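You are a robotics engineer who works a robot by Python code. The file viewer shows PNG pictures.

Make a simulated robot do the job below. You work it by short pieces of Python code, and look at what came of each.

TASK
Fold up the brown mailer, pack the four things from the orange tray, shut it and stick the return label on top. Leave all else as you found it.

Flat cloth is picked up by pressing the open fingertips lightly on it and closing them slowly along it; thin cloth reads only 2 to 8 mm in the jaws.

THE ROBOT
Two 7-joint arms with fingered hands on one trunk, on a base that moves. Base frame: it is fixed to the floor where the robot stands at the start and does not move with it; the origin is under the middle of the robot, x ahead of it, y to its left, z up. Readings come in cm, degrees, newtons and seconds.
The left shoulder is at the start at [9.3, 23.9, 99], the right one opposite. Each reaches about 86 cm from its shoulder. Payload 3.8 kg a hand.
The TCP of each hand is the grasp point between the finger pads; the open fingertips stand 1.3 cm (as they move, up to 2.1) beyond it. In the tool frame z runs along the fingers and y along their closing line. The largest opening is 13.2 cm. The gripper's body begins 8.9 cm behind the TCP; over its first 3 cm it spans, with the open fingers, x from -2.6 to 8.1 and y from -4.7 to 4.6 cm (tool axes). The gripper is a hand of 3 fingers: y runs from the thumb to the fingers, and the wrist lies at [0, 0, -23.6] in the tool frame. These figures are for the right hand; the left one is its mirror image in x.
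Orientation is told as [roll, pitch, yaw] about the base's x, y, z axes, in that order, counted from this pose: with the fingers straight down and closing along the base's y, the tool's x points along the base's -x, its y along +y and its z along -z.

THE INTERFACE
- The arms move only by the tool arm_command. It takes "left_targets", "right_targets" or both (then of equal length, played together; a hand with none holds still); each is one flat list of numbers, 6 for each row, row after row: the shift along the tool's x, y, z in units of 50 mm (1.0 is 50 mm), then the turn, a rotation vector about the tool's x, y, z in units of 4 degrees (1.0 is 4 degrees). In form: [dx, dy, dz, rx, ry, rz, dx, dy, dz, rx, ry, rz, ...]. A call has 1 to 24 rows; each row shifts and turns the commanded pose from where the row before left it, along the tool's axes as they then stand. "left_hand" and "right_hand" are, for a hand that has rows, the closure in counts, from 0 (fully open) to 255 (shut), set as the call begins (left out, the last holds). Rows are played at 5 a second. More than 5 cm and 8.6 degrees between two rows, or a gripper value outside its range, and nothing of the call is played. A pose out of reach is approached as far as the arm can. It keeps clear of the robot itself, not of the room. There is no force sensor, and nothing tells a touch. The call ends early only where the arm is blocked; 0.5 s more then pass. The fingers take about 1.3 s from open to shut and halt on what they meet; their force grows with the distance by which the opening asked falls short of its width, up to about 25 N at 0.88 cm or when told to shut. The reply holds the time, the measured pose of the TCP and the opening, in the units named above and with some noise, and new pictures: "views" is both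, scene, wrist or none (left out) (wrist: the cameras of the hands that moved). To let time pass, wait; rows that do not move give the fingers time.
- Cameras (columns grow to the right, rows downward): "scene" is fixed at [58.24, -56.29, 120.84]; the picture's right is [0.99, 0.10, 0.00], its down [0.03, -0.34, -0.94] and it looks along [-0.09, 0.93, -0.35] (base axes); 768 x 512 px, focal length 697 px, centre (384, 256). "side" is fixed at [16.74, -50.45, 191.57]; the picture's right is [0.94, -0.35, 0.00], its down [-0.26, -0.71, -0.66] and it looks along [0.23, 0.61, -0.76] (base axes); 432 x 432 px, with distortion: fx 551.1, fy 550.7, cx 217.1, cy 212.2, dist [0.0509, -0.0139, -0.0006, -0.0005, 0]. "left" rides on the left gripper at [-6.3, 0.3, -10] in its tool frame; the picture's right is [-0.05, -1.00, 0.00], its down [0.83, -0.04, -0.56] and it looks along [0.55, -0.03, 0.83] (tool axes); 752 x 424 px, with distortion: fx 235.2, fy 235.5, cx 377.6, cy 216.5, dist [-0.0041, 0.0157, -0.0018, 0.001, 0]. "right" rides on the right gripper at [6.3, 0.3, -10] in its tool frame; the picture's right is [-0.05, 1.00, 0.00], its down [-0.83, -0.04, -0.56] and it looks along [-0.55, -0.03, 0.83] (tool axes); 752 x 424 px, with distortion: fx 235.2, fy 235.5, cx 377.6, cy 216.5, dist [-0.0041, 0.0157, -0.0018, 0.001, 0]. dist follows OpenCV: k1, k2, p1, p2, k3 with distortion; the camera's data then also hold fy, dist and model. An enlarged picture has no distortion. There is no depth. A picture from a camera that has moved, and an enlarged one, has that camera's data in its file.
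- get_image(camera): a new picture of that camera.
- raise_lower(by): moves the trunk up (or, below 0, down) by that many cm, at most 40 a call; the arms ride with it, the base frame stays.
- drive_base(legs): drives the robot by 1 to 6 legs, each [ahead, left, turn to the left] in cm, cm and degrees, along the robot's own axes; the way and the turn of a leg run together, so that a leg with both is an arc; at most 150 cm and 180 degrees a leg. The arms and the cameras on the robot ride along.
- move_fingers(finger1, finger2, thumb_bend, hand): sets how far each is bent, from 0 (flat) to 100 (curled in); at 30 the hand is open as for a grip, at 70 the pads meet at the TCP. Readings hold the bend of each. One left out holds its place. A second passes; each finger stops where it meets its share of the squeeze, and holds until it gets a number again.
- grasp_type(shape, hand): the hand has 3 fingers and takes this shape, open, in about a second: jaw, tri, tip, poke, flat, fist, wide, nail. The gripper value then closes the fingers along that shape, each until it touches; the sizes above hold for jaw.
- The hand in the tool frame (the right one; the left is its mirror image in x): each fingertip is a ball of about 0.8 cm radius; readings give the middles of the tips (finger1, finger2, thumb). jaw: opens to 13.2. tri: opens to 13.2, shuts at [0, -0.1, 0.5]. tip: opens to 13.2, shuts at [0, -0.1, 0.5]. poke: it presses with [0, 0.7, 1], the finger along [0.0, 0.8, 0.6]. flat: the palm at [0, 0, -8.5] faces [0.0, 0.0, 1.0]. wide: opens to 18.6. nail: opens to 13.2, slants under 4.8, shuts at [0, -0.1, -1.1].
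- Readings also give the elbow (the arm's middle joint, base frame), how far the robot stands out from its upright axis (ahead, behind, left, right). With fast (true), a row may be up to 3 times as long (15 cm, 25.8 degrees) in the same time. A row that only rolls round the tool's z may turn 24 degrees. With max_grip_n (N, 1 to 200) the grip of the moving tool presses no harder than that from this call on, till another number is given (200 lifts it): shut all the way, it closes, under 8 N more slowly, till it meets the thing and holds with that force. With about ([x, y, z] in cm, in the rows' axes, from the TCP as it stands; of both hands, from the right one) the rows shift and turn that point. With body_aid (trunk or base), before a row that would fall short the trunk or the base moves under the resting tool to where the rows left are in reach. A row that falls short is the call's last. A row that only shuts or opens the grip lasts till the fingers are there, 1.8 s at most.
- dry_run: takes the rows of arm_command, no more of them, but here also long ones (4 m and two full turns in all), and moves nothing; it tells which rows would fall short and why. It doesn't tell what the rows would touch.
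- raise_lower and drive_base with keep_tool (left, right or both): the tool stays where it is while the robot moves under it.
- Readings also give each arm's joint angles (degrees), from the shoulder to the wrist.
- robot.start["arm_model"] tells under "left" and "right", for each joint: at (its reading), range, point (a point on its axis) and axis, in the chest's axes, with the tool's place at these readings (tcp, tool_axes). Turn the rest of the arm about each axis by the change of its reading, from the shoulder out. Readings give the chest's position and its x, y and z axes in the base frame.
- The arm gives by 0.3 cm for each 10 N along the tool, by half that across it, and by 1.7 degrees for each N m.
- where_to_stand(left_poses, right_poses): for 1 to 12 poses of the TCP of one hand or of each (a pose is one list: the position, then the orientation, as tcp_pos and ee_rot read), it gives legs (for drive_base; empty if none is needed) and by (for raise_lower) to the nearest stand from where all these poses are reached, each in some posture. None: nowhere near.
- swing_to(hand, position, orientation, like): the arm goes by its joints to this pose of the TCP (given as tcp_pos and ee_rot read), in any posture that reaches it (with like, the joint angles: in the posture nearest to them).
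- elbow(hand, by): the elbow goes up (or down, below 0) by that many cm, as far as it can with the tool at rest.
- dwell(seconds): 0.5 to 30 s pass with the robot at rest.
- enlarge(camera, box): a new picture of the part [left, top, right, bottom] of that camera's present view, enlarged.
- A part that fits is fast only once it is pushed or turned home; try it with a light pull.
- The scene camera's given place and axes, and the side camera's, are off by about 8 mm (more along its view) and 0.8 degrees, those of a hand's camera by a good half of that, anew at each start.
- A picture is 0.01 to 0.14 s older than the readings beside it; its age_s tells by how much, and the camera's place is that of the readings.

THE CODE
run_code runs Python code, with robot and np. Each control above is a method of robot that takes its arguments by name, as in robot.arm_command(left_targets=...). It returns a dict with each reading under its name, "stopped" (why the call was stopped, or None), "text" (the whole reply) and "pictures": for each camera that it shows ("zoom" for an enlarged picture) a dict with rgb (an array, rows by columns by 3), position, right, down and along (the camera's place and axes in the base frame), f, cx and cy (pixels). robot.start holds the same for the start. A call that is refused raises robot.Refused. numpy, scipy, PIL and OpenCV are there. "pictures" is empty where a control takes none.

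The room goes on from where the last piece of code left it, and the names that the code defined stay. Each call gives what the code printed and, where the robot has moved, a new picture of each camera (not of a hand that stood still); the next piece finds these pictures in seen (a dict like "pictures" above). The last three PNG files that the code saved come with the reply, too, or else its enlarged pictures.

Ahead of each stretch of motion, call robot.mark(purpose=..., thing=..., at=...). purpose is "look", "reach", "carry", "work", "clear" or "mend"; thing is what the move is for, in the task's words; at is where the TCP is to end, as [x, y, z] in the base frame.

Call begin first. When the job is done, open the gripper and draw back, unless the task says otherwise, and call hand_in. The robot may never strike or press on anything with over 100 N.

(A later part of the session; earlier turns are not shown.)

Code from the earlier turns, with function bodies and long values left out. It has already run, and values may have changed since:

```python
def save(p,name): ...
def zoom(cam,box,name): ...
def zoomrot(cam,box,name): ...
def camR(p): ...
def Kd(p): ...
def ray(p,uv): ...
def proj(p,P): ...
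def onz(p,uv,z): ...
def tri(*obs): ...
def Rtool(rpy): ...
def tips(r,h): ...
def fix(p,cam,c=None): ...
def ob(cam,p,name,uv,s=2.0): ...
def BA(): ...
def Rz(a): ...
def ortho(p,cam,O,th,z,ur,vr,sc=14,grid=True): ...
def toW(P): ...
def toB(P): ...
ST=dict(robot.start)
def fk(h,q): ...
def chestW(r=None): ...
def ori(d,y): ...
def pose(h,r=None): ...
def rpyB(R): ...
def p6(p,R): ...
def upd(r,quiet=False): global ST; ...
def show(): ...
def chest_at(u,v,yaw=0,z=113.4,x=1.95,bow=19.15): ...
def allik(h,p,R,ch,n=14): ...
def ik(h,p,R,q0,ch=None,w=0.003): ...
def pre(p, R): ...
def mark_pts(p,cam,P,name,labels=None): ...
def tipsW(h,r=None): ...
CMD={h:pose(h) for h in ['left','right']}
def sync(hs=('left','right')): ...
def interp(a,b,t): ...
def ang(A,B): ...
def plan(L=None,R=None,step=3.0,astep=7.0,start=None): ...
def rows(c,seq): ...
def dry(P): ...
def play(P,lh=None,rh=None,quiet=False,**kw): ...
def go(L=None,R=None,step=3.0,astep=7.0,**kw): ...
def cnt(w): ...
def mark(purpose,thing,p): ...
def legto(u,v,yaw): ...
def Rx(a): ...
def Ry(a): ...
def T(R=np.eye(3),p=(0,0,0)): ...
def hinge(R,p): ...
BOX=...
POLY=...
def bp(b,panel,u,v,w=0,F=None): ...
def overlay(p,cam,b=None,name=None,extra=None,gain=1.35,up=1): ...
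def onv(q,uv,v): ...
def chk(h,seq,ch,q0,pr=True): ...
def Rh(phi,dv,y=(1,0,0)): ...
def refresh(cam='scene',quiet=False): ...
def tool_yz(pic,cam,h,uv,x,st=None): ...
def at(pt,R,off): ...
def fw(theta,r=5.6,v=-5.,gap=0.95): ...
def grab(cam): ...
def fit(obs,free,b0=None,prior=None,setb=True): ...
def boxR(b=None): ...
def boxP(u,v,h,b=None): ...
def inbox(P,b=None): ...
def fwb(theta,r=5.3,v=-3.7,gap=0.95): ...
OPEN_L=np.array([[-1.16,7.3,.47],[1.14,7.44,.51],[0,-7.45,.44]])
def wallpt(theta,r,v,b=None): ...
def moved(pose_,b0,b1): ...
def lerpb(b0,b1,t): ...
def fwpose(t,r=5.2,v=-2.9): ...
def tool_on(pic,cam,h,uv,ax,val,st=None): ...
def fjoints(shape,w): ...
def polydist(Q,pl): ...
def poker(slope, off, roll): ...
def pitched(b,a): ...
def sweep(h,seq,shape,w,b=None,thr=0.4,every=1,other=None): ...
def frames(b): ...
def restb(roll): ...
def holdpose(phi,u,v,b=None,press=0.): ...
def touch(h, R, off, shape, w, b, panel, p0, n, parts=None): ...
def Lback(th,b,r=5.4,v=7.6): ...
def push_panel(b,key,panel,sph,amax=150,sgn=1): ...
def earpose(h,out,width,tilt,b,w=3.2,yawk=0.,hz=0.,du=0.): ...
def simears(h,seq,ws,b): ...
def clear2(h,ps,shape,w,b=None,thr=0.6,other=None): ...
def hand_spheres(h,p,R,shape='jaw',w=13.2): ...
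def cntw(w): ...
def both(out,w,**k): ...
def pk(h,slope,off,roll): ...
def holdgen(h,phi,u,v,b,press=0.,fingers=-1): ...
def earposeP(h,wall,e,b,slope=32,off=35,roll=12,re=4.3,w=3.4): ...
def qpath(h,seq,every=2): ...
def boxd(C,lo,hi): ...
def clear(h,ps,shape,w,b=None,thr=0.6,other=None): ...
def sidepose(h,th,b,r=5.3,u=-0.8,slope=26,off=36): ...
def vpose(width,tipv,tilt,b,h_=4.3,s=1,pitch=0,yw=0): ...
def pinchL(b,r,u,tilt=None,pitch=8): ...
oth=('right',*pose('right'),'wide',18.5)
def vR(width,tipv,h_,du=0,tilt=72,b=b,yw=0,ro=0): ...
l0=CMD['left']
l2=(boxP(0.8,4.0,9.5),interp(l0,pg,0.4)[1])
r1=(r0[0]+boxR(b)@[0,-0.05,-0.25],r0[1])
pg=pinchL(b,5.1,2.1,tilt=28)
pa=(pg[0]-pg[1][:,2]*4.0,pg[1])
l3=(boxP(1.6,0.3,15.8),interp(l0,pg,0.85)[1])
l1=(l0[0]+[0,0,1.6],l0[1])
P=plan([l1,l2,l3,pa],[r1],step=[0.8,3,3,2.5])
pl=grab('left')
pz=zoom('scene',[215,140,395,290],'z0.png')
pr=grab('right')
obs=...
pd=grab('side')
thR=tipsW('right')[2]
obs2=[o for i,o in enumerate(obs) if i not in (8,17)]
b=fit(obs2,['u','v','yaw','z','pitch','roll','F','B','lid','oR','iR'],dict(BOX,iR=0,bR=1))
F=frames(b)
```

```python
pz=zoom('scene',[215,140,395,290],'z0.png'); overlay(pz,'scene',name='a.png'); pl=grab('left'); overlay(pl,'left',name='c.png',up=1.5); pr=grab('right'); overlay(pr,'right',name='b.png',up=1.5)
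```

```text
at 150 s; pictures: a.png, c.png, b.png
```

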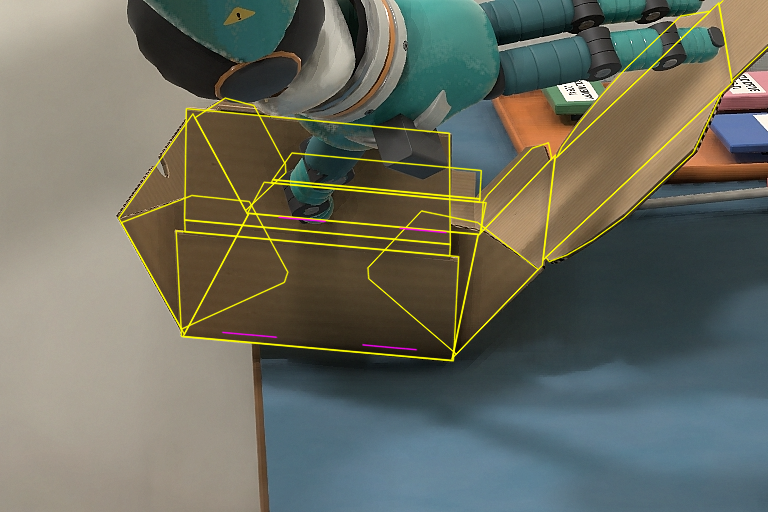

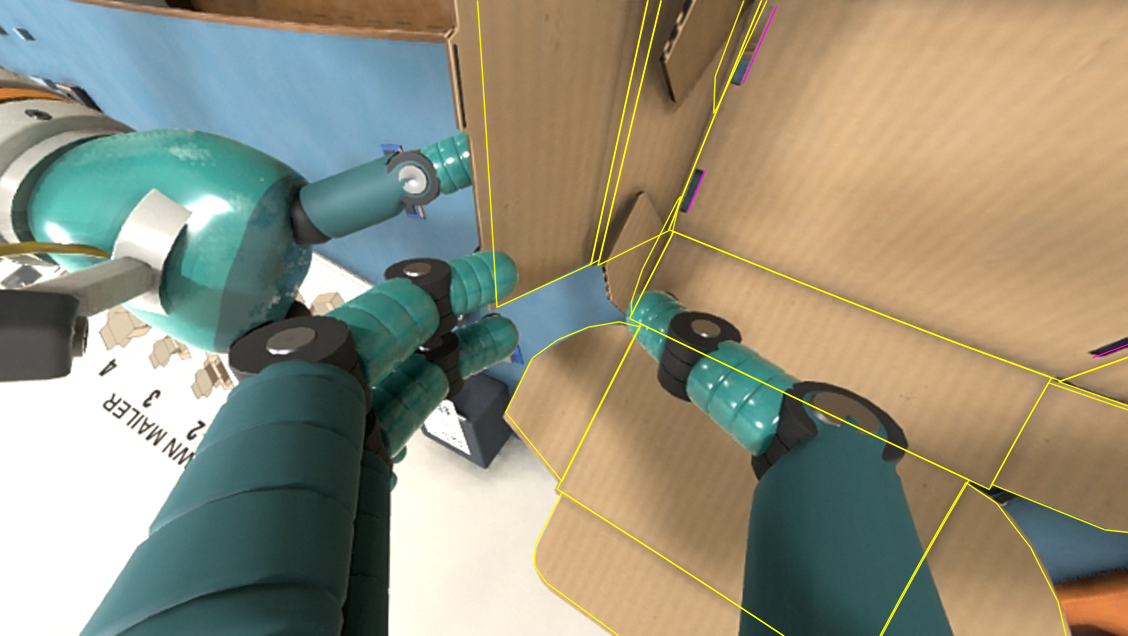

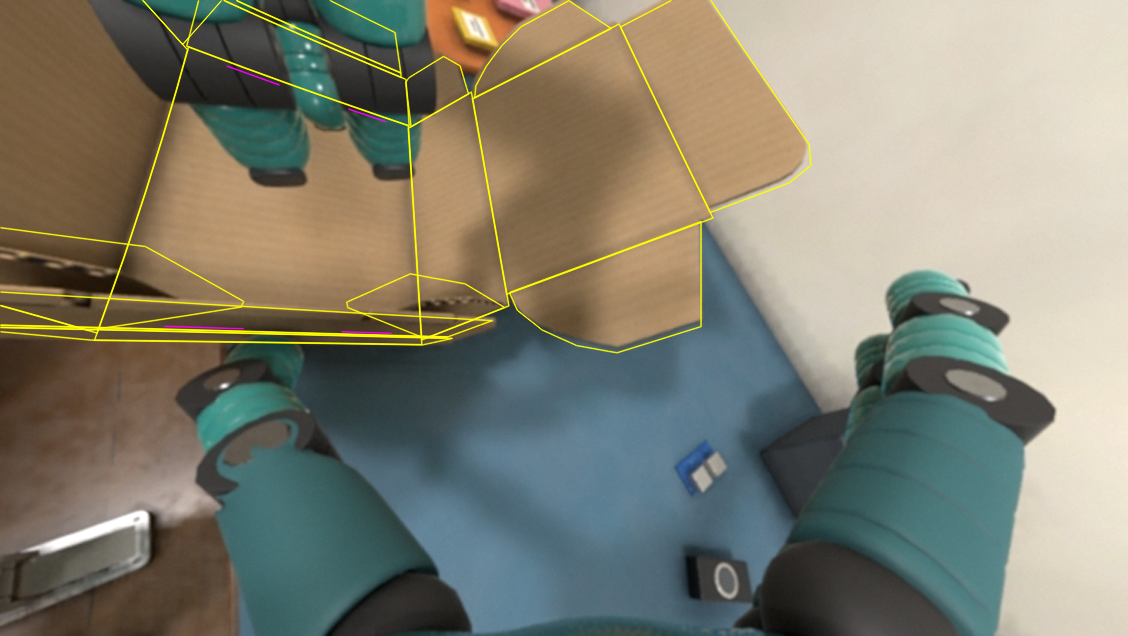

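```python
bt=dict(BOX); BOX.update(pitch=0.,roll=0.,z=82.18,u=-5.62,eFR=78,eBR=78); b=dict(BOX)
hl=holdgen('left',10,0.8,2.0,b,press=0.95,fingers=-1); hl0=(hl[0]+[0,0,2.6],hl[1]); hl1=(hl[0]+[0,-1.5,7.5],interp(CMD['left'],hl,0.8)[1])
P=plan([hl1,hl0,hl],step=[3.2,2.2,0.7]); n=len(P['left']); print(n,hl[0])
ws=np.r_[np.linspace(4,13.2,5),[13.2]*20][:n]
sweep('left',P['left'],'wide',ws,bt,0.8,other=('right',*pose('right'),'wide',18.5)); qpath('left',P['left']);
print((OPEN_L@hl[1].T+hl[0]).round(1))
```

```text
12 [-4.51  8.95 82.71]
   left 7 {'base': ('th_tip', 0.75)}
   left 8 {'base': ('th_tip', 0.1)}
   left 9 {'base': ('th_tip', -0.54), 'oL': ('th_tip', 0.57), 'table': ('th_tip', 0.56)}
   left 10 {'base': ('f1_tip', -0.8), 'oL': ('th_tip', 0.55), 'table': ('th_tip', -0.09)}
   left 11 {'base': ('f1_d', -0.85), 'oL': ('th_d', 0.64), 'table': ('th_tip', -0.74)}
left q min [ 65.  57. -49. 121.  66. -92. -31.] max [ 74.  64. -36. 123.  85. -87. -18.] err 0.0 elbow z min 104.0 v ext 37.0
[[-6.7  1.9 82.2]
 [-4.5  1.4 82.5]
 [-3.2 16.3 82.1]]
at 150 s; pictures: none, as the robot has not moved
```

```python
mark('mend','brown mailer: hold the base down after it slid',hl[0])
play(P,lh=cntw(13.2))
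pz=zoom('scene',[215,140,395,290],'z0.png'); overlay(pz,'scene',name='a.png'); pl=grab('left'); overlay(pl,'left',name='c.png',up=1.5); pr=grab('right'); overlay(pr,'right',name='b.png',up=1.5)
```

```text
left p [-4.5   8.74 83.51] z [ 0.17 -0.05 -0.98] y [-0.16 -0.99  0.02] w 13.19 q [ 65.  62. -49. 122.  66. -90. -31.] elb [-22.  36. 105.]
right p [  1.83 -10.76  95.7 ] z [ 0.53  0.75 -0.39] y [ 0.82 -0.33  0.47] w 18.47 q [ 116.   64. -117.  125.  152.   27.    6.] elb [-17. -52. 123.]
 err left [ 0.   -0.21  0.8 ] 0.3
at 152 s; pictures: scene, left, side, a.png, c.png, b.png
```

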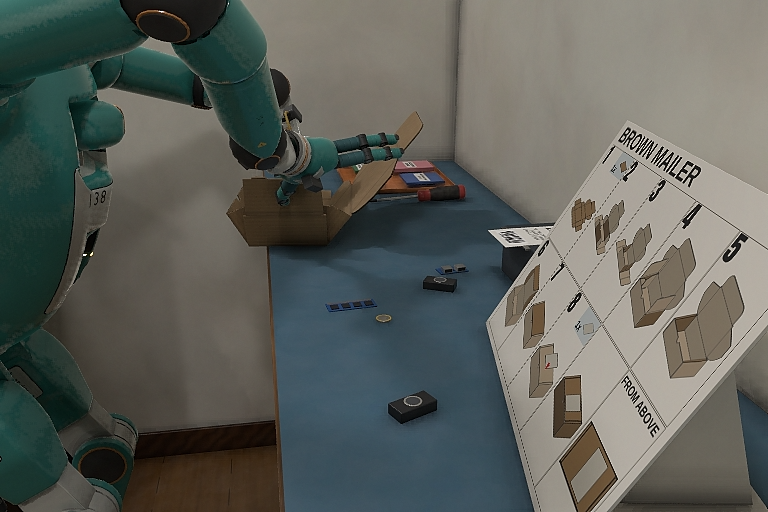

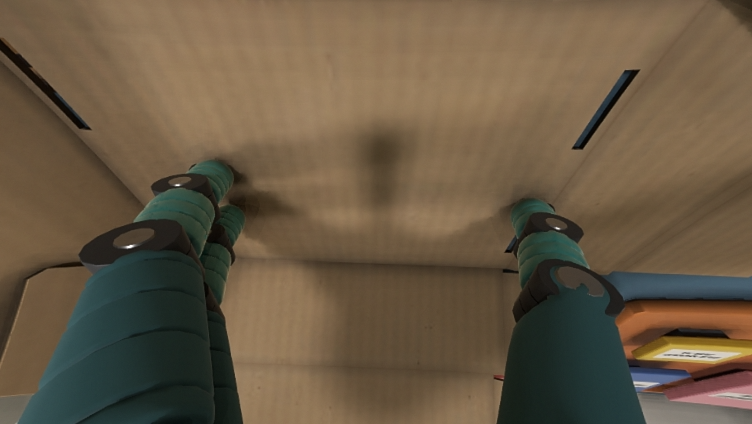

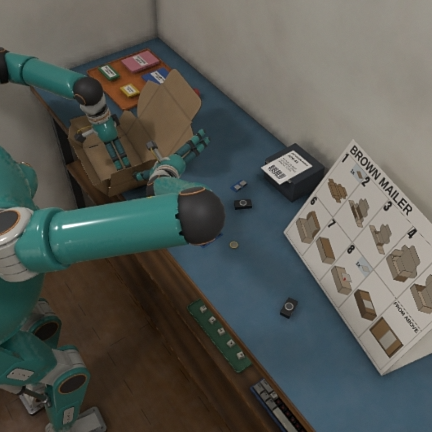

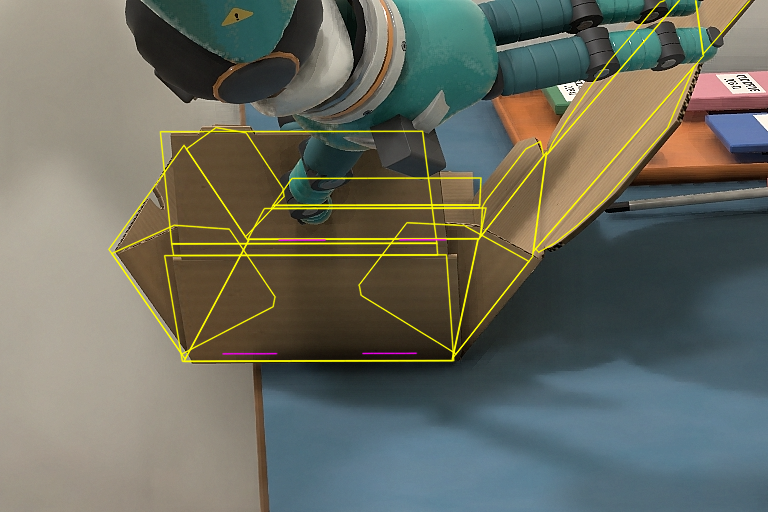

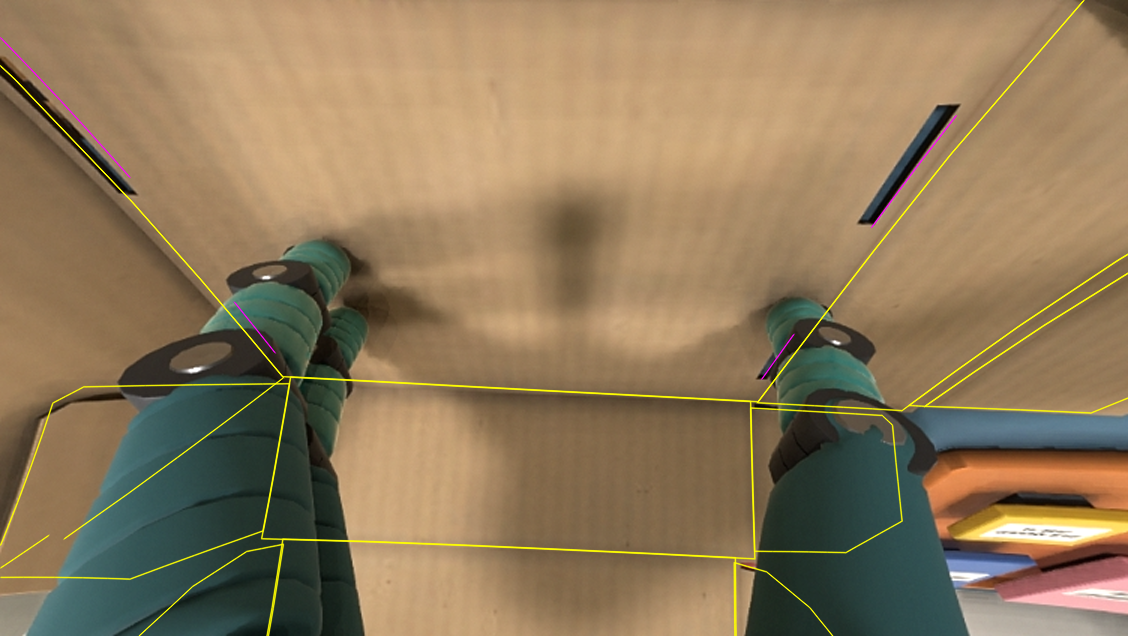

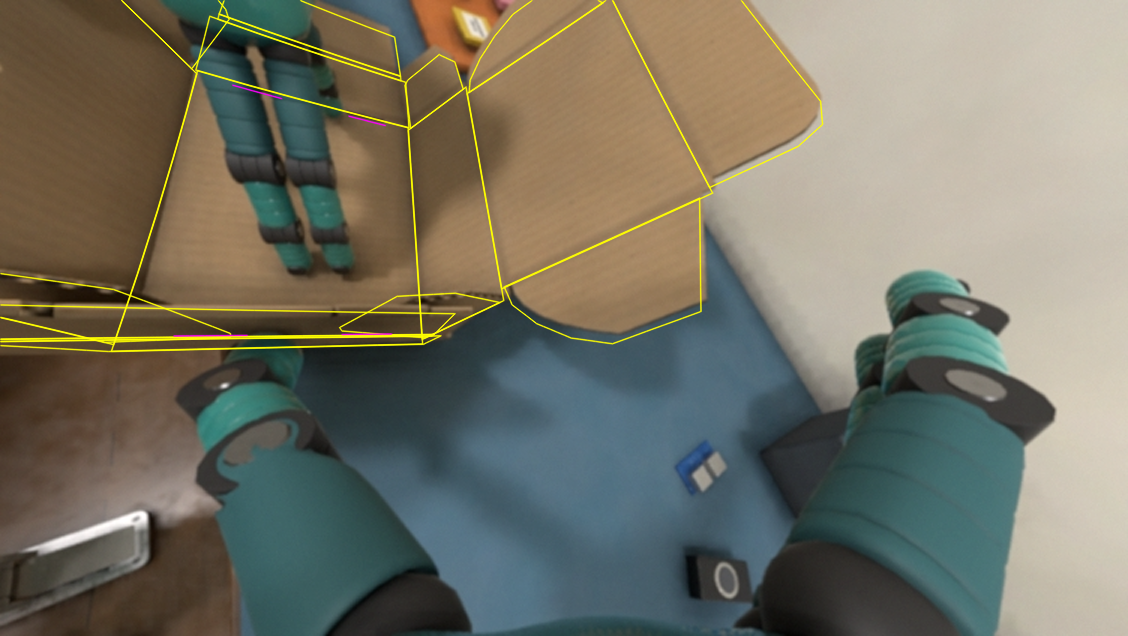

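```python
obs=[(pz,'scene','oR',(-6.78,-10.85,-0.1),(182,361)),(pz,'scene','oR',(6.78,-10.85,-0.1),(457,362)),
(pz,'scene','oR',(-6.78,-17.55,-0.1),(173,256)),(pz,'scene','oR',(6.78,-17.55,-0.1),(458,256)),(pz,'scene','iR',(-6.05,-24.7,-0.1),(173,133)),
(pz,'scene','F',(-13.35,-10.5,0),(114,251)),(pz,'scene','B',(13.4,-10.5,0),(541,253)),
(pl,'left','base',(-2.15,-10.15),(85,129)),(pl,'left','base',(-4.87,10.15),(632,70)),(pl,'left','base',(-2.15,10.15),(578,149)),(pl,'left','B',(6.7,10.5),(503,268)),(pl,'left','B',(13.4,9.65),(494,376)),
(pr,'right','lid',(26.35,-9.65),(706/1.5,185/1.5))]
b=fit(obs,['u','v','yaw','F','B','lid','oR'],dict(BOX,bR=0,iR=0))
def vR(width,tipv,h_,du=0,tilt=72,b=None,yw=0,ro=0):
    b=b or BOX; p,R=vpose(width,tipv,tilt,b,h_,s=-1,pitch=ro,yw=yw); return p+boxR(b)@[du,0,0],R
best=[]
for tilt in (72,78):
  for ro in (-4,-2,0,2,4):
    for h_ in (1.6,1.9,2.2):
      for du in (0.4,0.7,1.0,1.3):
        ps=vR(18.5,10.3,h_,du,tilt,ro=ro); c=clear('right',ps,'wide',18.5,b,3); tb=c['table'][1]
        best.append((min(min(v[1] for k,v in c.items() if k not in('table',)),tb-0.15),tilt,ro,h_,du,c['F'],c['B'],c['table'],c['oR']))
best.sort(key=lambda x:-x[0]); 
for x in best[:8]: print(x)
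```

```text
{'u': np.float64(-5.55), 'v': np.float64(6.94), 'yaw': np.float64(-7.85), 'F': np.float64(59.57), 'B': np.float64(53.16), 'lid': np.float64(-3.08), 'oR': np.float64(69.63)} res cm [0.33 0.18 0.06 0.18 0.17 0.01 0.18 0.18 0.03 0.07 0.16 0.21 0.38]
(0.03, 78, 4, 1.6, 1.0, ('th_d', 0.31), ('f1_d', 0.03), ('f2_tip', 0.48), ('th_d', 0.18))
(0.02, 78, 2, 1.9, 1.0, ('th_d', 0.02), ('f1_d', 0.1), ('f2_tip', 0.43), ('th_d', 0.09))
(0.010000000000000009, 72, 2, 1.6, 1.0, ('th_d', 0.12), ('f1_d', 0.09), ('f2_tip', 0.16), ('th_d', 0.1))
(-0.01999999999999999, 78, 2, 1.6, 0.7, ('th_d', 0.4), ('f1_d', 0.04), ('f2_tip', 0.13), ('th_d', 0.41))
(-0.01999999999999999, 78, 2, 1.6, 1.0, ('th_d', 0.16), ('f1_d', 0.24), ('f2_tip', 0.13), ('th_d', 0.14))
(-0.04, 72, 0, 1.9, 0.7, ('th_d', 0.06), ('f1_d', -0.04), ('f2_tip', 0.11), ('th_m', 0.21))
(-0.04, 72, 2, 1.9, 1.0, ('th_d', -0.01), ('f1_d', -0.04), ('f2_tip', 0.46), ('th_d', 0.06))
(-0.06999999999999999, 78, 0, 1.9, 0.7, ('th_d', 0.1), ('f1_d', 0.11), ('f2_tip', 0.08), ('th_d', 0.34))
at 152 s; pictures: none, as the robot has not moved
```

```python
def fkW(h,q):
    cp,cR=chestW(); a,bb,pts,_=fk(h,np.array(q,float)); return (cR@a+cp,cR@bb),cR@pts[3]+cp
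v0=vR(18.5,10.3,1.8,0.95,75,ro=2); print(clear('right',v0,'wide',18.5,b,1))
vp=vR(18.5,18.0,6.0,0.95,72,ro=2)
q0=np.array(ST['right_joint angles'])
for like in ([45,35,-30,103,100,-60,20],[55,40,-45,103,105,-55,10]):
    q1,e,el=ik('right',*vp,like); print(q1.round(0),e,el.round(0))
    seq=[fkW('right',q0+(q1-q0)*t)[0] for t in np.linspace(0,1,13)]
    print(np.array([s[0] for s in seq]).round(1).tolist()); sweep('right',seq,'wide',18.5,b,2.5,other=('left',*pose('left'),'wide',13.2))
    print(ik('right',*v0,q1))
```

```text
{'F': ('th_d', 0.09), 'B': ('f1_d', 0.05), 'eBR': ('f1_d', 0.05), 'eFR': ('th_d', 0.09), 'oR': ('th_d', 0.14), 'table': ('f2_tip', 0.34)}
[ 34.  39. -25. 115.  90. -50.  41.] 3.6812612483885952e-09 [-32. -52.  88.]
[[1.8, -10.7, 95.6], [-1.6, -6.8, 95.0], [-4.9, -3.7, 94.9], [-7.8, -1.4, 95.1], [-10.2, 0.2, 95.5], [-11.8, 1.1, 95.9], [-12.8, 1.4, 96.2], [-13.0, 1.1, 96.2], [-12.5, 0.3, 95.8], [-11.4, -1.2, 94.8], [-10.0, -3.3, 93.2], [-8.3, -6.1, 90.8], [-6.9, -9.8, 87.8]]
   right 0 {'bR': ('th_tip', 2.03), 'iR': ('th_tip', 0.06)}
   right 1 {'eFR': ('th_tip', 1.55), 'oR': ('th_tip', 2.08), 'bR': ('th_tip', 1.45), 'iR': ('th_d', -1.26)}
   right 2 {'eFR': ('th_tip', 1.75), 'bR': ('th_d', 2.44), 'iR': ('th_m', -1.13)}
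   right 3 {'iR': ('th_p', -0.58)}
   right 4 {'iR': ('th_p', 0.41)}
   right 5 {'iR': ('th_p', 0.84)}
   right 6 {'iR': ('palm', 0.9)}
   right 7 {'iR': ('f2_p', 0.88)}
   right 8 {'iR': ('f2_p', 0.2)}
   right 9 {'iR': ('f2_p', -0.59)}
   right 10 {'iR': ('f2_m', -1.13)}
   right 11 {'bR': ('f2_d', 2.46), 'iR': ('f1_m', 0.64)}
(array([ 37.18,  27.17, -32.26, 103.99,  84.81, -44.42,  34.92]), np.float64(8.655041979295572e-10), array([-30.62, -45.17,  85.59]))
[ 42.  51. -38. 115.  99. -35.  39.] 1.0083752213639967e-08 [-29. -55.  94.]
[[1.8, -10.7, 95.6], [-0.7, -7.9, 95.0], [-3.0, -5.6, 94.7], [-5.1, -3.9, 94.5], [-6.8, -2.7, 94.5], [-8.1, -2.0, 94.5], [-9.0, -1.8, 94.4], [-9.5, -2.0, 94.1], [-9.5, -2.6, 93.6], [-9.2, -3.7, 92.7], [-8.5, -5.2, 91.5], [-7.7, -7.2, 89.9], [-6.9, -9.8, 87.8]]
   right 0 {'bR': ('th_tip', 2.03), 'iR': ('th_tip', 0.06)}
   right 1 {'eFR': ('th_tip', 2.12), 'oR': ('th_tip', 2.03), 'bR': ('th_tip', 1.35), 'iR': ('th_d', -0.8)}
   right 2 {'eFR': ('th_tip', 1.51), 'oR': ('th_tip', 2.32), 'bR': ('th_tip', 1.77), 'iR': ('th_m', -1.01)}
   right 3 {'eFR': ('th_tip', 1.93), 'bR': ('th_d', 2.46), 'iR': ('th_m', -1.18)}
   right 4 {'iR': ('th_m', -0.5)}
   right 5 {'iR': ('th_p', -0.3)}
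   right 6 {'iR': ('f2_p', -0.36)}
   right 7 {'iR': ('f2_p', -0.9)}
   right 8 {'iR': ('f2_m', -0.94)}
   right 9 {'iR': ('f2_m', -0.97)}
   right 10 {'eBR': ('f2_tip', 2.3), 'bR': ('f2_d', 2.44), 'iR': ('f1_m', -0.15)}
   right 11 {'dR': ('f2_tip', 2.15), 'iR': ('f1_d', 2.01)}
(array([ 44.69,  36.88, -44.88, 104.39,  93.73, -31.14,  35.25]), np.float64(1.0347296114260622e-09), array([-27.  , -48.76,  89.49]))
at 152 s; pictures: none, as the robot has not moved
```

```python
r0=CMD['right']
ra=(r0[0]+[-1.0,-5.5,0.5],interp(r0,vp,0.15)[1]); rb=(np.array([-5.5,-15.5,91.5]),interp(r0,vp,0.7)[1])
P=plan(R=[ra,rb,vp],step=2.5); o=qpath('right',P['right'],1)
for x in o: print(x[0],x[2])
sweep('right',P['right'],'wide',18.5,b,1.5)
print(v0[0],vp[0])
# swing from retreat points
for d in ([-1,-10,2],[-2,-14,2]):
    rr=(r0[0]+d,interp(r0,vp,0.3)[1]); qa=qpath('right',plan(R=[rr])['right'],1)[-1][0]
    vq=vR(18.5,21.0,7.0,0.95,70,ro=2); q1,e,el=ik('right',*vq,[55,40,-45,103,105,-55,10]); print(qa,q1.round(0))
    seq=[fkW('right',qa+(q1-qa)*t)[0] for t in np.linspace(0,1,9)]; print(np.array([s[0] for s in seq]).round(1).tolist()); sweep('right',seq,'wide',18.5,b,2.5)
```

```text
right q min [  65.   65. -115.  116.  136.  -12.    7.] max [114.  79. -71. 125. 149.  22.  14.] err 0.0 elbow z min 104.0 v ext 61.0
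[ 114.   69. -115.  125.  149.   22.    7.] [-18. -54. 122.]
[ 111.   73. -112.  125.  145.   17.    9.] [-20. -56. 122.]
[ 106.   78. -107.  125.  142.   11.   11.] [-22. -58. 120.]
[ 97.  79. -99. 125. 138.   7.  14.] [-23. -59. 118.]
[ 87.  79. -88. 125. 136.   2.  14.] [-24. -60. 115.]
[ 76.  78. -79. 125. 138.  -4.  12.] [-25. -61. 112.]
[ 68.  77. -71. 124. 140.  -9.   8.] [-26. -61. 110.]
[ 67.  73. -72. 122. 141.  -9.   8.] [-25. -60. 108.]
[ 66.  69. -71. 119. 141. -11.   8.] [-24. -59. 106.]
[ 65.  65. -71. 116. 142. -12.   7.] [-23. -58. 104.]
[ 65.  65. -71. 116. 142. -12.   7.] [-23. -58. 104.]
[-5.84 -2.18 83.65] [-6.89 -9.83 87.79]
right q min [  85.   71. -114.  122.  141.   -7.    6.] max [113.  86. -81. 125. 148.  19.  11.] err 0.0 elbow z min 117.0 v ext 62.0
[ 85.  86. -81. 122. 146.  -7.   6.] [ 41.  56. -36. 118. 102. -36.  39.]
[[0.9, -20.7, 97.2], [-0.9, -18.2, 96.0], [-2.7, -16.2, 94.8], [-4.3, -14.6, 93.8], [-5.6, -13.4, 92.9], [-6.6, -12.6, 92.0], [-7.2, -12.2, 91.1], [-7.4, -12.3, 90.0], [-7.3, -12.8, 88.7]]
right q min [  72.   71. -114.  122.  139.  -14.   -4.] max [114.  91. -67. 126. 153.  20.  12.] err 0.0 elbow z min 116.0 v ext 64.0
[ 72.  91. -67. 122. 153. -14.  -4.] [ 41.  56. -36. 118. 102. -36.  39.]
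[[-0.1, -24.0, 98.0], [-1.7, -21.6, 96.7], [-3.1, -19.4, 95.4], [-4.4, -17.6, 94.2], [-5.6, -16.1, 93.1], [-6.4, -14.9, 92.0], [-7.0, -13.9, 91.0], [-7.3, -13.2, 89.9], [-7.3, -12.8, 88.7]]
at 152 s; pictures: none, as the robot has not moved
```

```python
vp=vR(18.5,15.0,3.6,0.95,74,ro=2)
rb=(np.array([-5.5,-14.0,91.0]),interp(r0,vp,0.72)[1])
P=plan(R=[ra,rb,vp],step=2.6); sweep('right',P['right'],'wide',18.5,b,1.2); r=dry(P)
if 'every row is in reach' in r['text']:
    mark('reach','brown mailer: front and back walls, right end',v0[0]); play(P)
    pr=grab('right'); overlay(pr,'right',name='b.png',up=1.5,extra=tipsW('right'))
    pz=zoom('scene',[215,140,395,290],'z0.png'); overlay(pz,'scene',name='a.png',extra=tipsW('right'))
```

```text
every row is in reach
right fingertips at the last pose, as now bent (base frame): [[43.2, 52.6, 87.3], [43.4, 52.0, 85.0], [23.1, 49.4, 85.5]]
left p [-4.44  8.82 83.51] z [ 0.17 -0.04 -0.98] y [-0.16 -0.99  0.01] w 13.15 q [ 66.  62. -48. 122.  67. -90. -30.] elb [-22.  37. 104.]
right p [-6.6  -7.02 85.37] z [ 0.14  0.95 -0.28] y [ 0.99 -0.13  0.04] w 18.45 q [ 60.  57. -67. 112. 130. -13.  14.] elb [-22. -55. 100.]
 err right [-0.12 -0.18 -0.06] 0.3
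at 155 s; pictures: scene, right, side, b.png, z0.png, a.png
```

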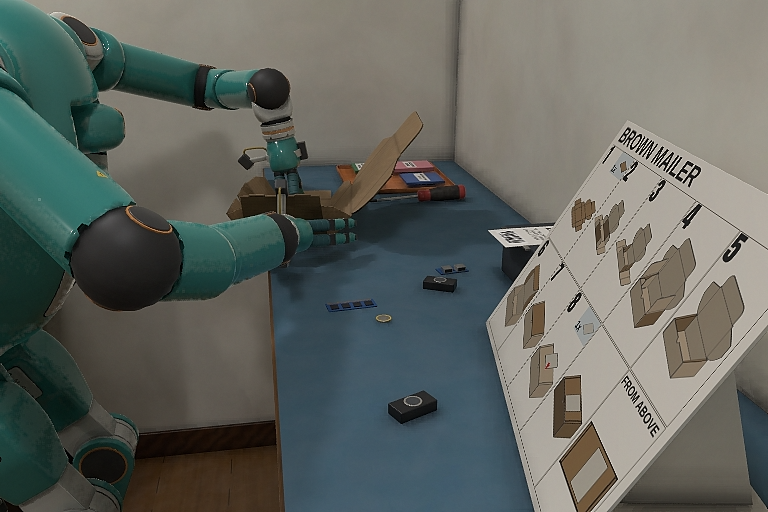

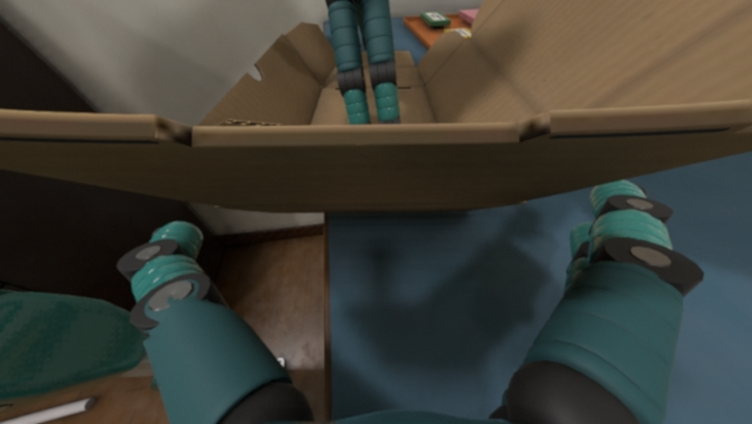

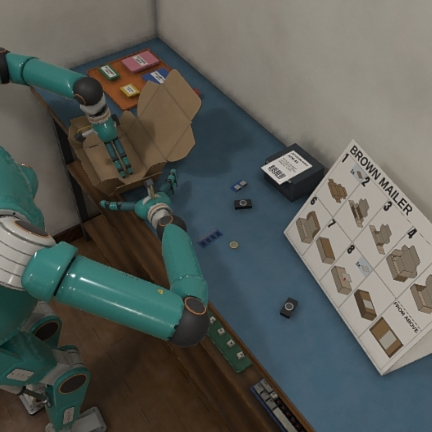

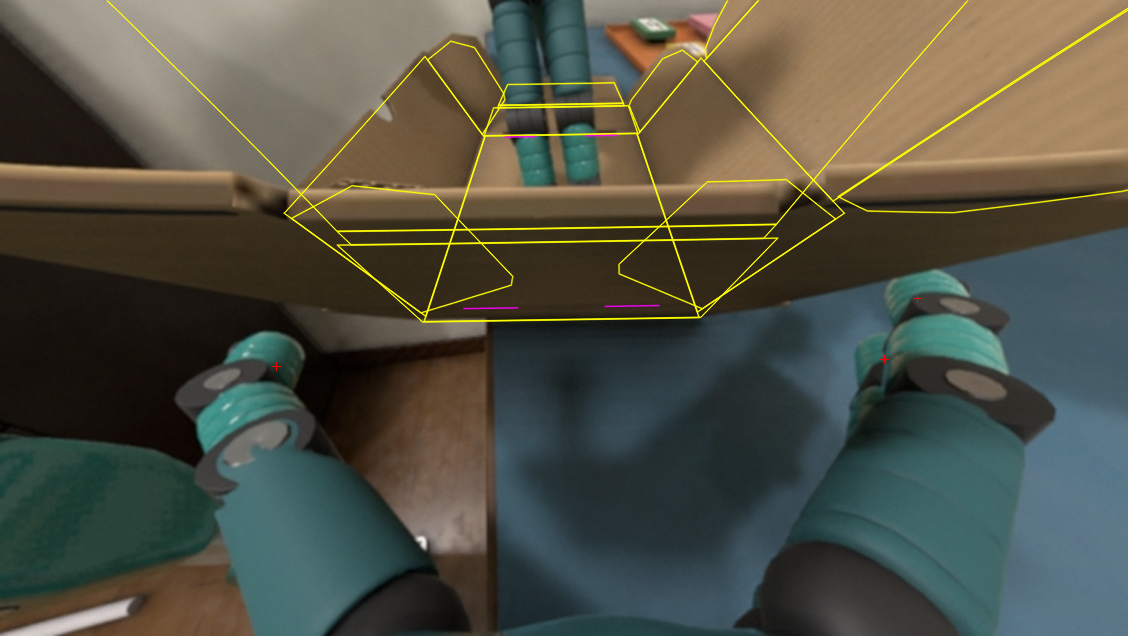

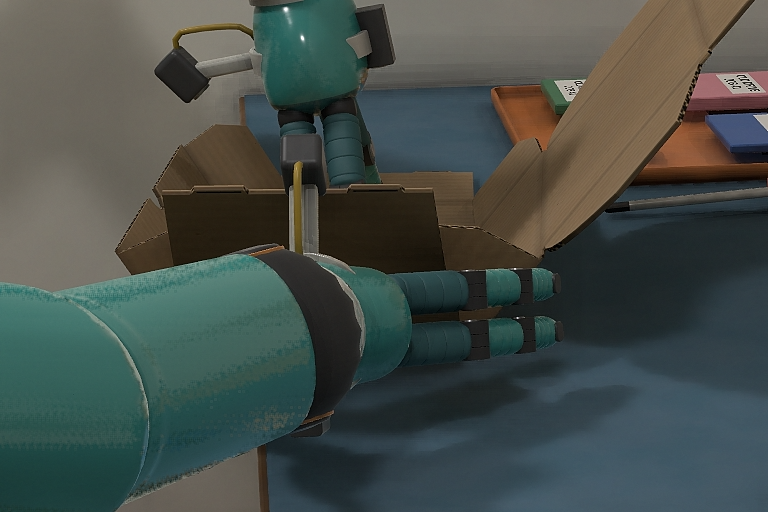

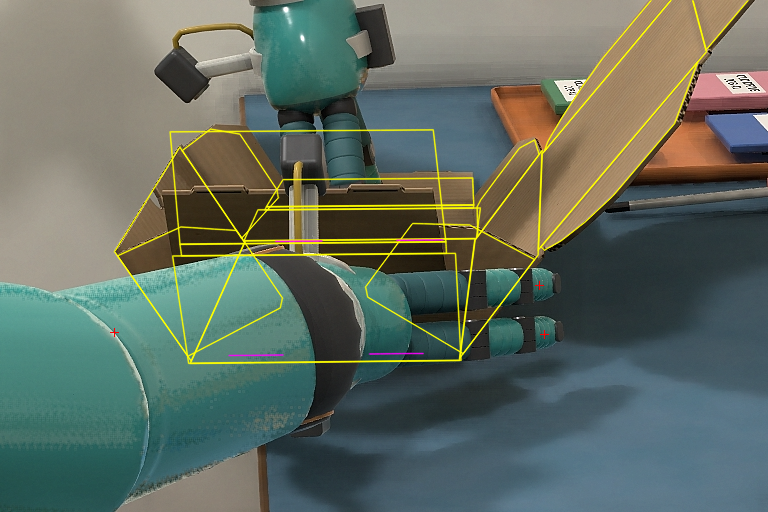

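```python
obs=[(pz,'scene','iR',(-6.05,-24.7,0.1),(161,190)),(pz,'scene','iR',(6.05,-24.7,0.1),(433,188)),
(pr,'right','iR',(-2.15,-24.7,0.14),(193,127)),(pr,'right','iR',(2.15,-24.7,0.14),(520,123))]
b=fit(obs,['oR','iR'],dict(BOX,oR=51,eFR=70,eBR=70))
wp=[(15.3,3.4,4.8),(13.2,2.9,4.8),(12.65,1.95,4.5),(12.4,1.9,2.0),(11.6,1.85,1.15),(10.3,1.85,0.95)]
W_=[vR(18.5,a,h_,du,75,ro=2) for a,h_,du in wp]
P=plan(R=W_,step=[2,0.9,0.7,1.1,0.8,0.6])
def flapang(ps,w,b,lo=50):
    C,r_,N=hand_spheres('right',ps[0],ps[1],'wide',w); Q=inbox(C,b); best=(lo,None)
    for th in np.arange(95,lo,-0.5):
        F=frames(dict(b,oR=th,iR=0,bR=0))
        for k in ('oR','bR','iR'):
            d=polydist((C-F[k][:3,3])@F[k][:3,:3],POLY[k])-r_
            if d.min()<0: return th,N[int(np.argmin(d))]
    return best
for ps in P['right']:
    c=clear('right',ps,'wide',18.5,b,0.35); cc=inbox(ps[0]+ps[1]@[7.15,0,-9.4])
    print(flapang(ps,18.5,b),round(np.hypot(cc[1]+10.85,cc[2]),1),round(np.degrees(np.arctan2(cc[2],-cc[1]-10.85))),{k:v for k,v in c.items() if k not in('oR','iR','bR')})
```

```text
{'oR': np.float64(53.75), 'iR': np.float64(-1.28)} res cm [0.03 0.14 0.21 0.16]
(50, None) 16.2 51 {}
(50, None) 16.2 50 {}
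(50, None) 15.7 51 {}
(np.float64(54.5), 'th_tip') 15.1 53 {}
(np.float64(63.0), 'th_tip') 14.5 55 {}
(np.float64(63.5), 'th_tip') 14.0 55 {}
(np.float64(64.5), 'th_tip') 13.5 55 {}
(np.float64(66.0), 'th_tip') 13.4 55 {}
(np.float64(65.0), 'th_tip') 13.3 55 {}
(np.float64(54.0), 'cam') 13.3 55 {}
(np.float64(55.5), 'cam') 13.0 57 {}
(np.float64(57.0), 'cam') 12.8 58 {}
(np.float64(58.5), 'cam') 12.6 60 {}
(np.float64(60.0), 'cam') 12.4 62 {'F': ('th_d', 0.26), 'B': ('f1_d', 0.25), 'eBR': ('f1_d', 0.25), 'eFR': ('th_d', 0.26)}
(np.float64(63.5), 'th_m') 12.1 63 {'F': ('th_d', 0.07), 'B': ('f1_d', 0.03), 'eBR': ('f1_d', 0.03), 'eFR': ('th_d', 0.07)}
at 155 s; pictures: none, as the robot has not moved
```

```python
wp=[(15.3,3.3,4.8),(13.2,2.8,4.8),(12.6,1.95,4.6),(12.1,1.9,3.7),(12.0,1.9,2.0),(11.3,1.9,1.1),(10.25,1.9,0.95)]
W_=[vR(18.5,a,h_,du,75,ro=2) for a,h_,du in wp]
P=plan(R=W_,step=[2,0.9,0.7,1.1,0.9,0.8,0.6])
play(P)
pr=grab('right'); overlay(pr,'right',dict(BOX,oR=63),name='b.png',up=1.5,extra=tipsW('right'))
pz=zoom('scene',[215,140,395,290],'z0.png'); pd=zoom('side',[60,90,230,230],'c.png'); print(inbox(tipsW('right')).round(2))
```

```text
left p [-4.44  8.78 83.52] z [ 0.17 -0.04 -0.98] y [-0.16 -0.99  0.01] w 13.1 q [ 66.  62. -48. 122.  67. -90. -30.] elb [-22.  36. 104.]
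right p [-6.02 -2.31 83.63] z [ 0.15  0.96 -0.25] y [ 0.99 -0.14  0.04] w 18.47 q [ 62.  48. -70. 106. 126. -10.  16.] elb [-21. -52.  97.]
 err right [-0.19 -0.18 -0.12] 0.5
[[ 10.98 -10.14   3.24]
 [ 10.98 -10.75   0.99]
 [ -9.43 -10.71   1.46]]
at 158 s; pictures: scene, right, side, b.png, z0.png, c.png
```

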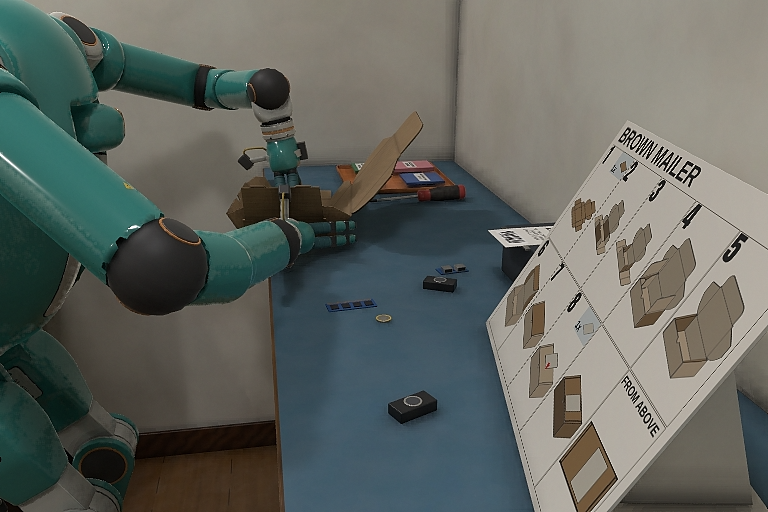

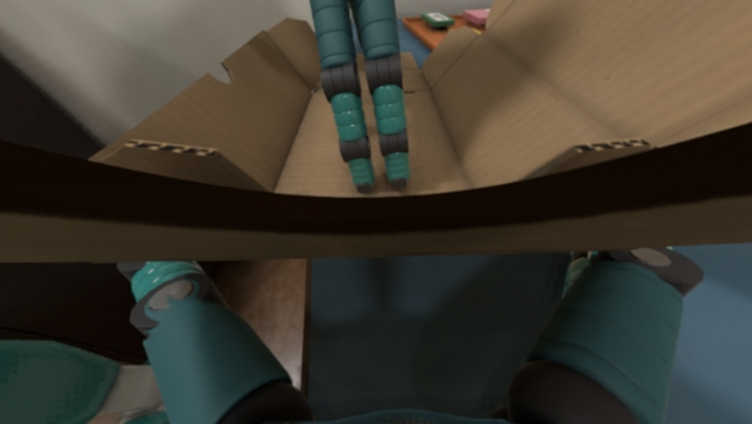

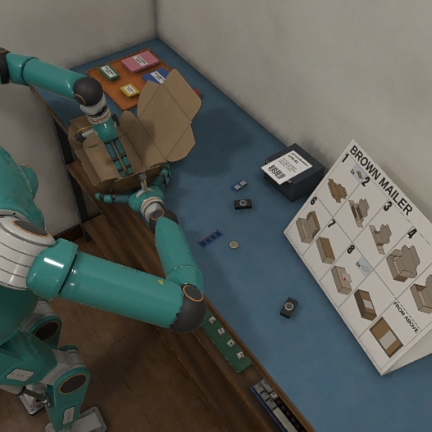

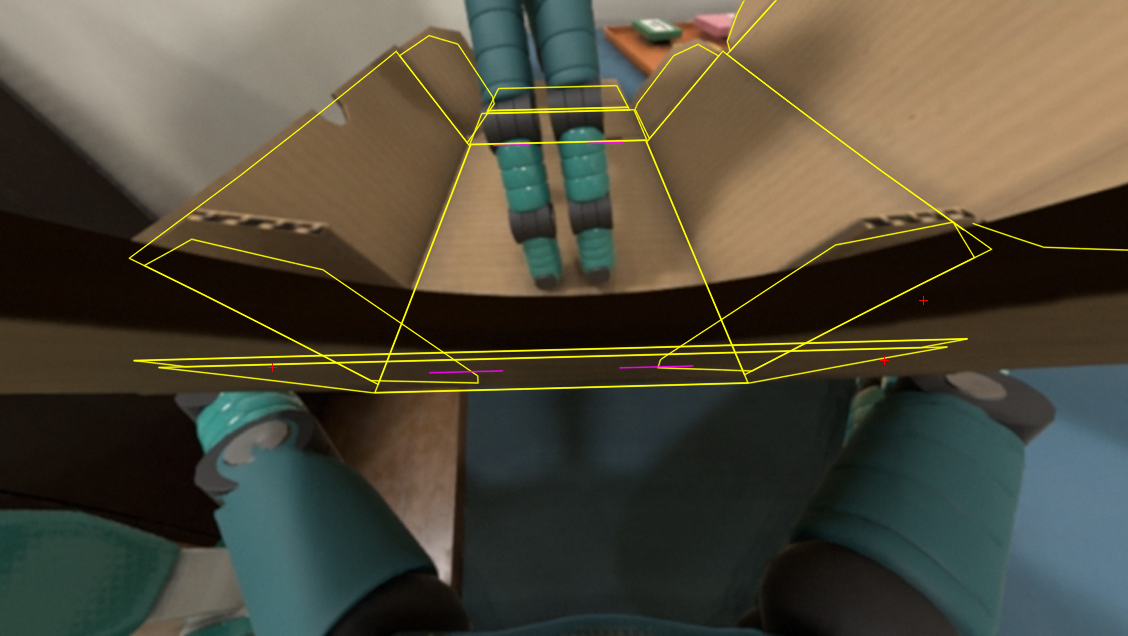

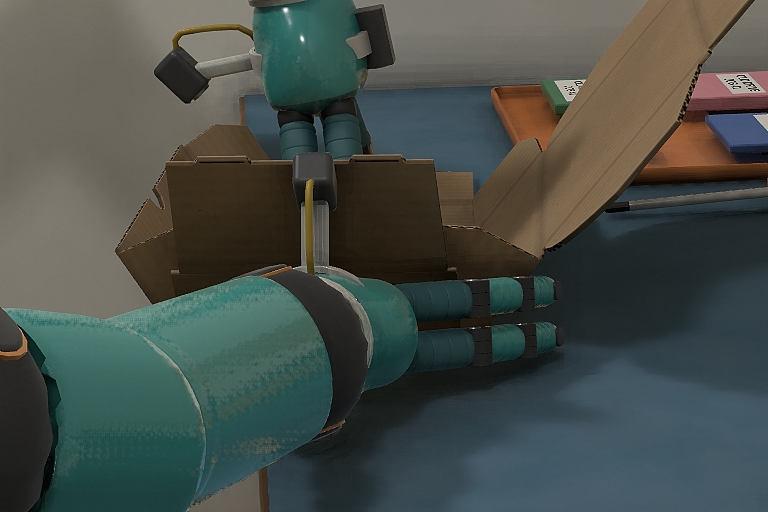

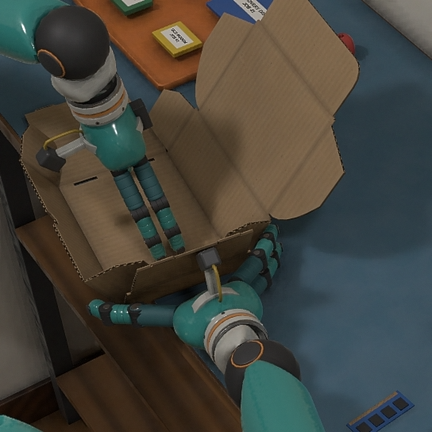

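```python
def wallang(ps,w,b,key,h='right'):
    C,r_,N=hand_spheres(h,ps[0],ps[1],'wide',w)
    for th in np.arange(100,45,-0.5):
        F=frames(dict(b,**{key:th}))[key]; d=polydist((C-F[:3,3])@F[:3,:3],POLY[key])-r_
        if d.min()<0: return float(th),N[int(np.argmin(d))]
for w,tv,h_,du,ro in ((18.5,10.4,1.85,.75,2),(17.4,10.0,2.3,.45,1),(16.4,10.0,2.7,.15,0),(15.6,10.0,3.0,0.05,0),(14.8,10.0,3.1,0,0),(14.2,10.0,3.1,0,0),(13.9,10.0,3.1,0,0)):
    ps=vR(w,tv,h_,du,75,ro=ro); print(w,wallang(ps,w,b,'F'),wallang(ps,w,b,'B'),flapang(ps,w,b),inbox(ps[0]).round(2))
```

```text
18.5 (53.0, 'th_d') (53.5, 'f1_d') (np.float64(61.0), 'cam') [ 0.76 -9.18  1.52]
17.4 (66.0, 'th_d') (67.5, 'f1_d') (np.float64(70.5), 'th_m') [ 0.45 -9.13  2.07]
16.4 (72.5, 'th_d') (75.5, 'f1_d') (np.float64(74.0), 'th_d') [ 0.15 -9.45  2.55]
15.6 (78.0, 'th_d') (81.5, 'f1_d') (np.float64(84.5), 'th_d') [ 0.05 -9.71  2.92]
14.8 (83.5, 'th_d') (86.0, 'f1_d') (np.float64(91.0), 'f1_d') [ 0.   -9.97  3.09]
14.2 (88.5, 'th_d') (89.5, 'f1_d') (np.float64(95.0), 'th_d') [  0.   -10.16   3.14]
13.9 (91.0, 'th_d') (91.0, 'f1_d') (np.float64(95.0), 'th_d') [ -0.   -10.26   3.17]
at 158 s; pictures: none, as the robot has not moved
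```

```python
cmp=np.array([0.15,0.15,0.1])
def vRc(*a,**k):
    p,R=vR(*a,**k); return p+cmp,R
mark('work','brown mailer: press front and back walls upright',vRc(14.2,10,3.1,0,75)[0])
for w,tv,h_,du,ro in ((17.5,10.0,2.3,.45,1),(16.5,10.0,2.7,.15,0),(15.5,10.0,3.0,0.05,0)):
    r=go(R=[vRc(w,tv,h_,du,75,ro=ro)],step=1.0,rh=cntw(w),max_grip_n=14,quiet=True); print(w,ST['right_width'],inbox(tipsW('right')).round(2).tolist(),pose('right')[0]-CMD['right'][0])
pr=grab('right'); pl=grab('left'); overlay(pr,'right',dict(BOX,oR=80,F=78,B=81),name='b.png',up=1.5,extra=tipsW('right'))
pz=zoom('scene',[215,140,395,290],'z0.png'); pd=zoom('side',[60,90,230,230],'c.png')
```

```text
17.5 18.16 [[10.64, -9.96, 3.77], [10.32, -10.4, 1.41], [-9.21, -10.38, 2.41]] [-0.07 -0.29  0.06]
16.5 17.78 [[9.84, -10.31, 3.94], [9.47, -10.52, 1.55], [-9.41, -10.61, 2.83]] [-0.27 -0.36 -0.05]
15.5 16.98 [[9.58, -10.18, 4.48], [9.03, -10.6, 2.19], [-9.35, -10.47, 3.44]] [-0.26 -0.12  0.14]
at 161 s; pictures: scene, right, side, b.png, z0.png, c.png
```

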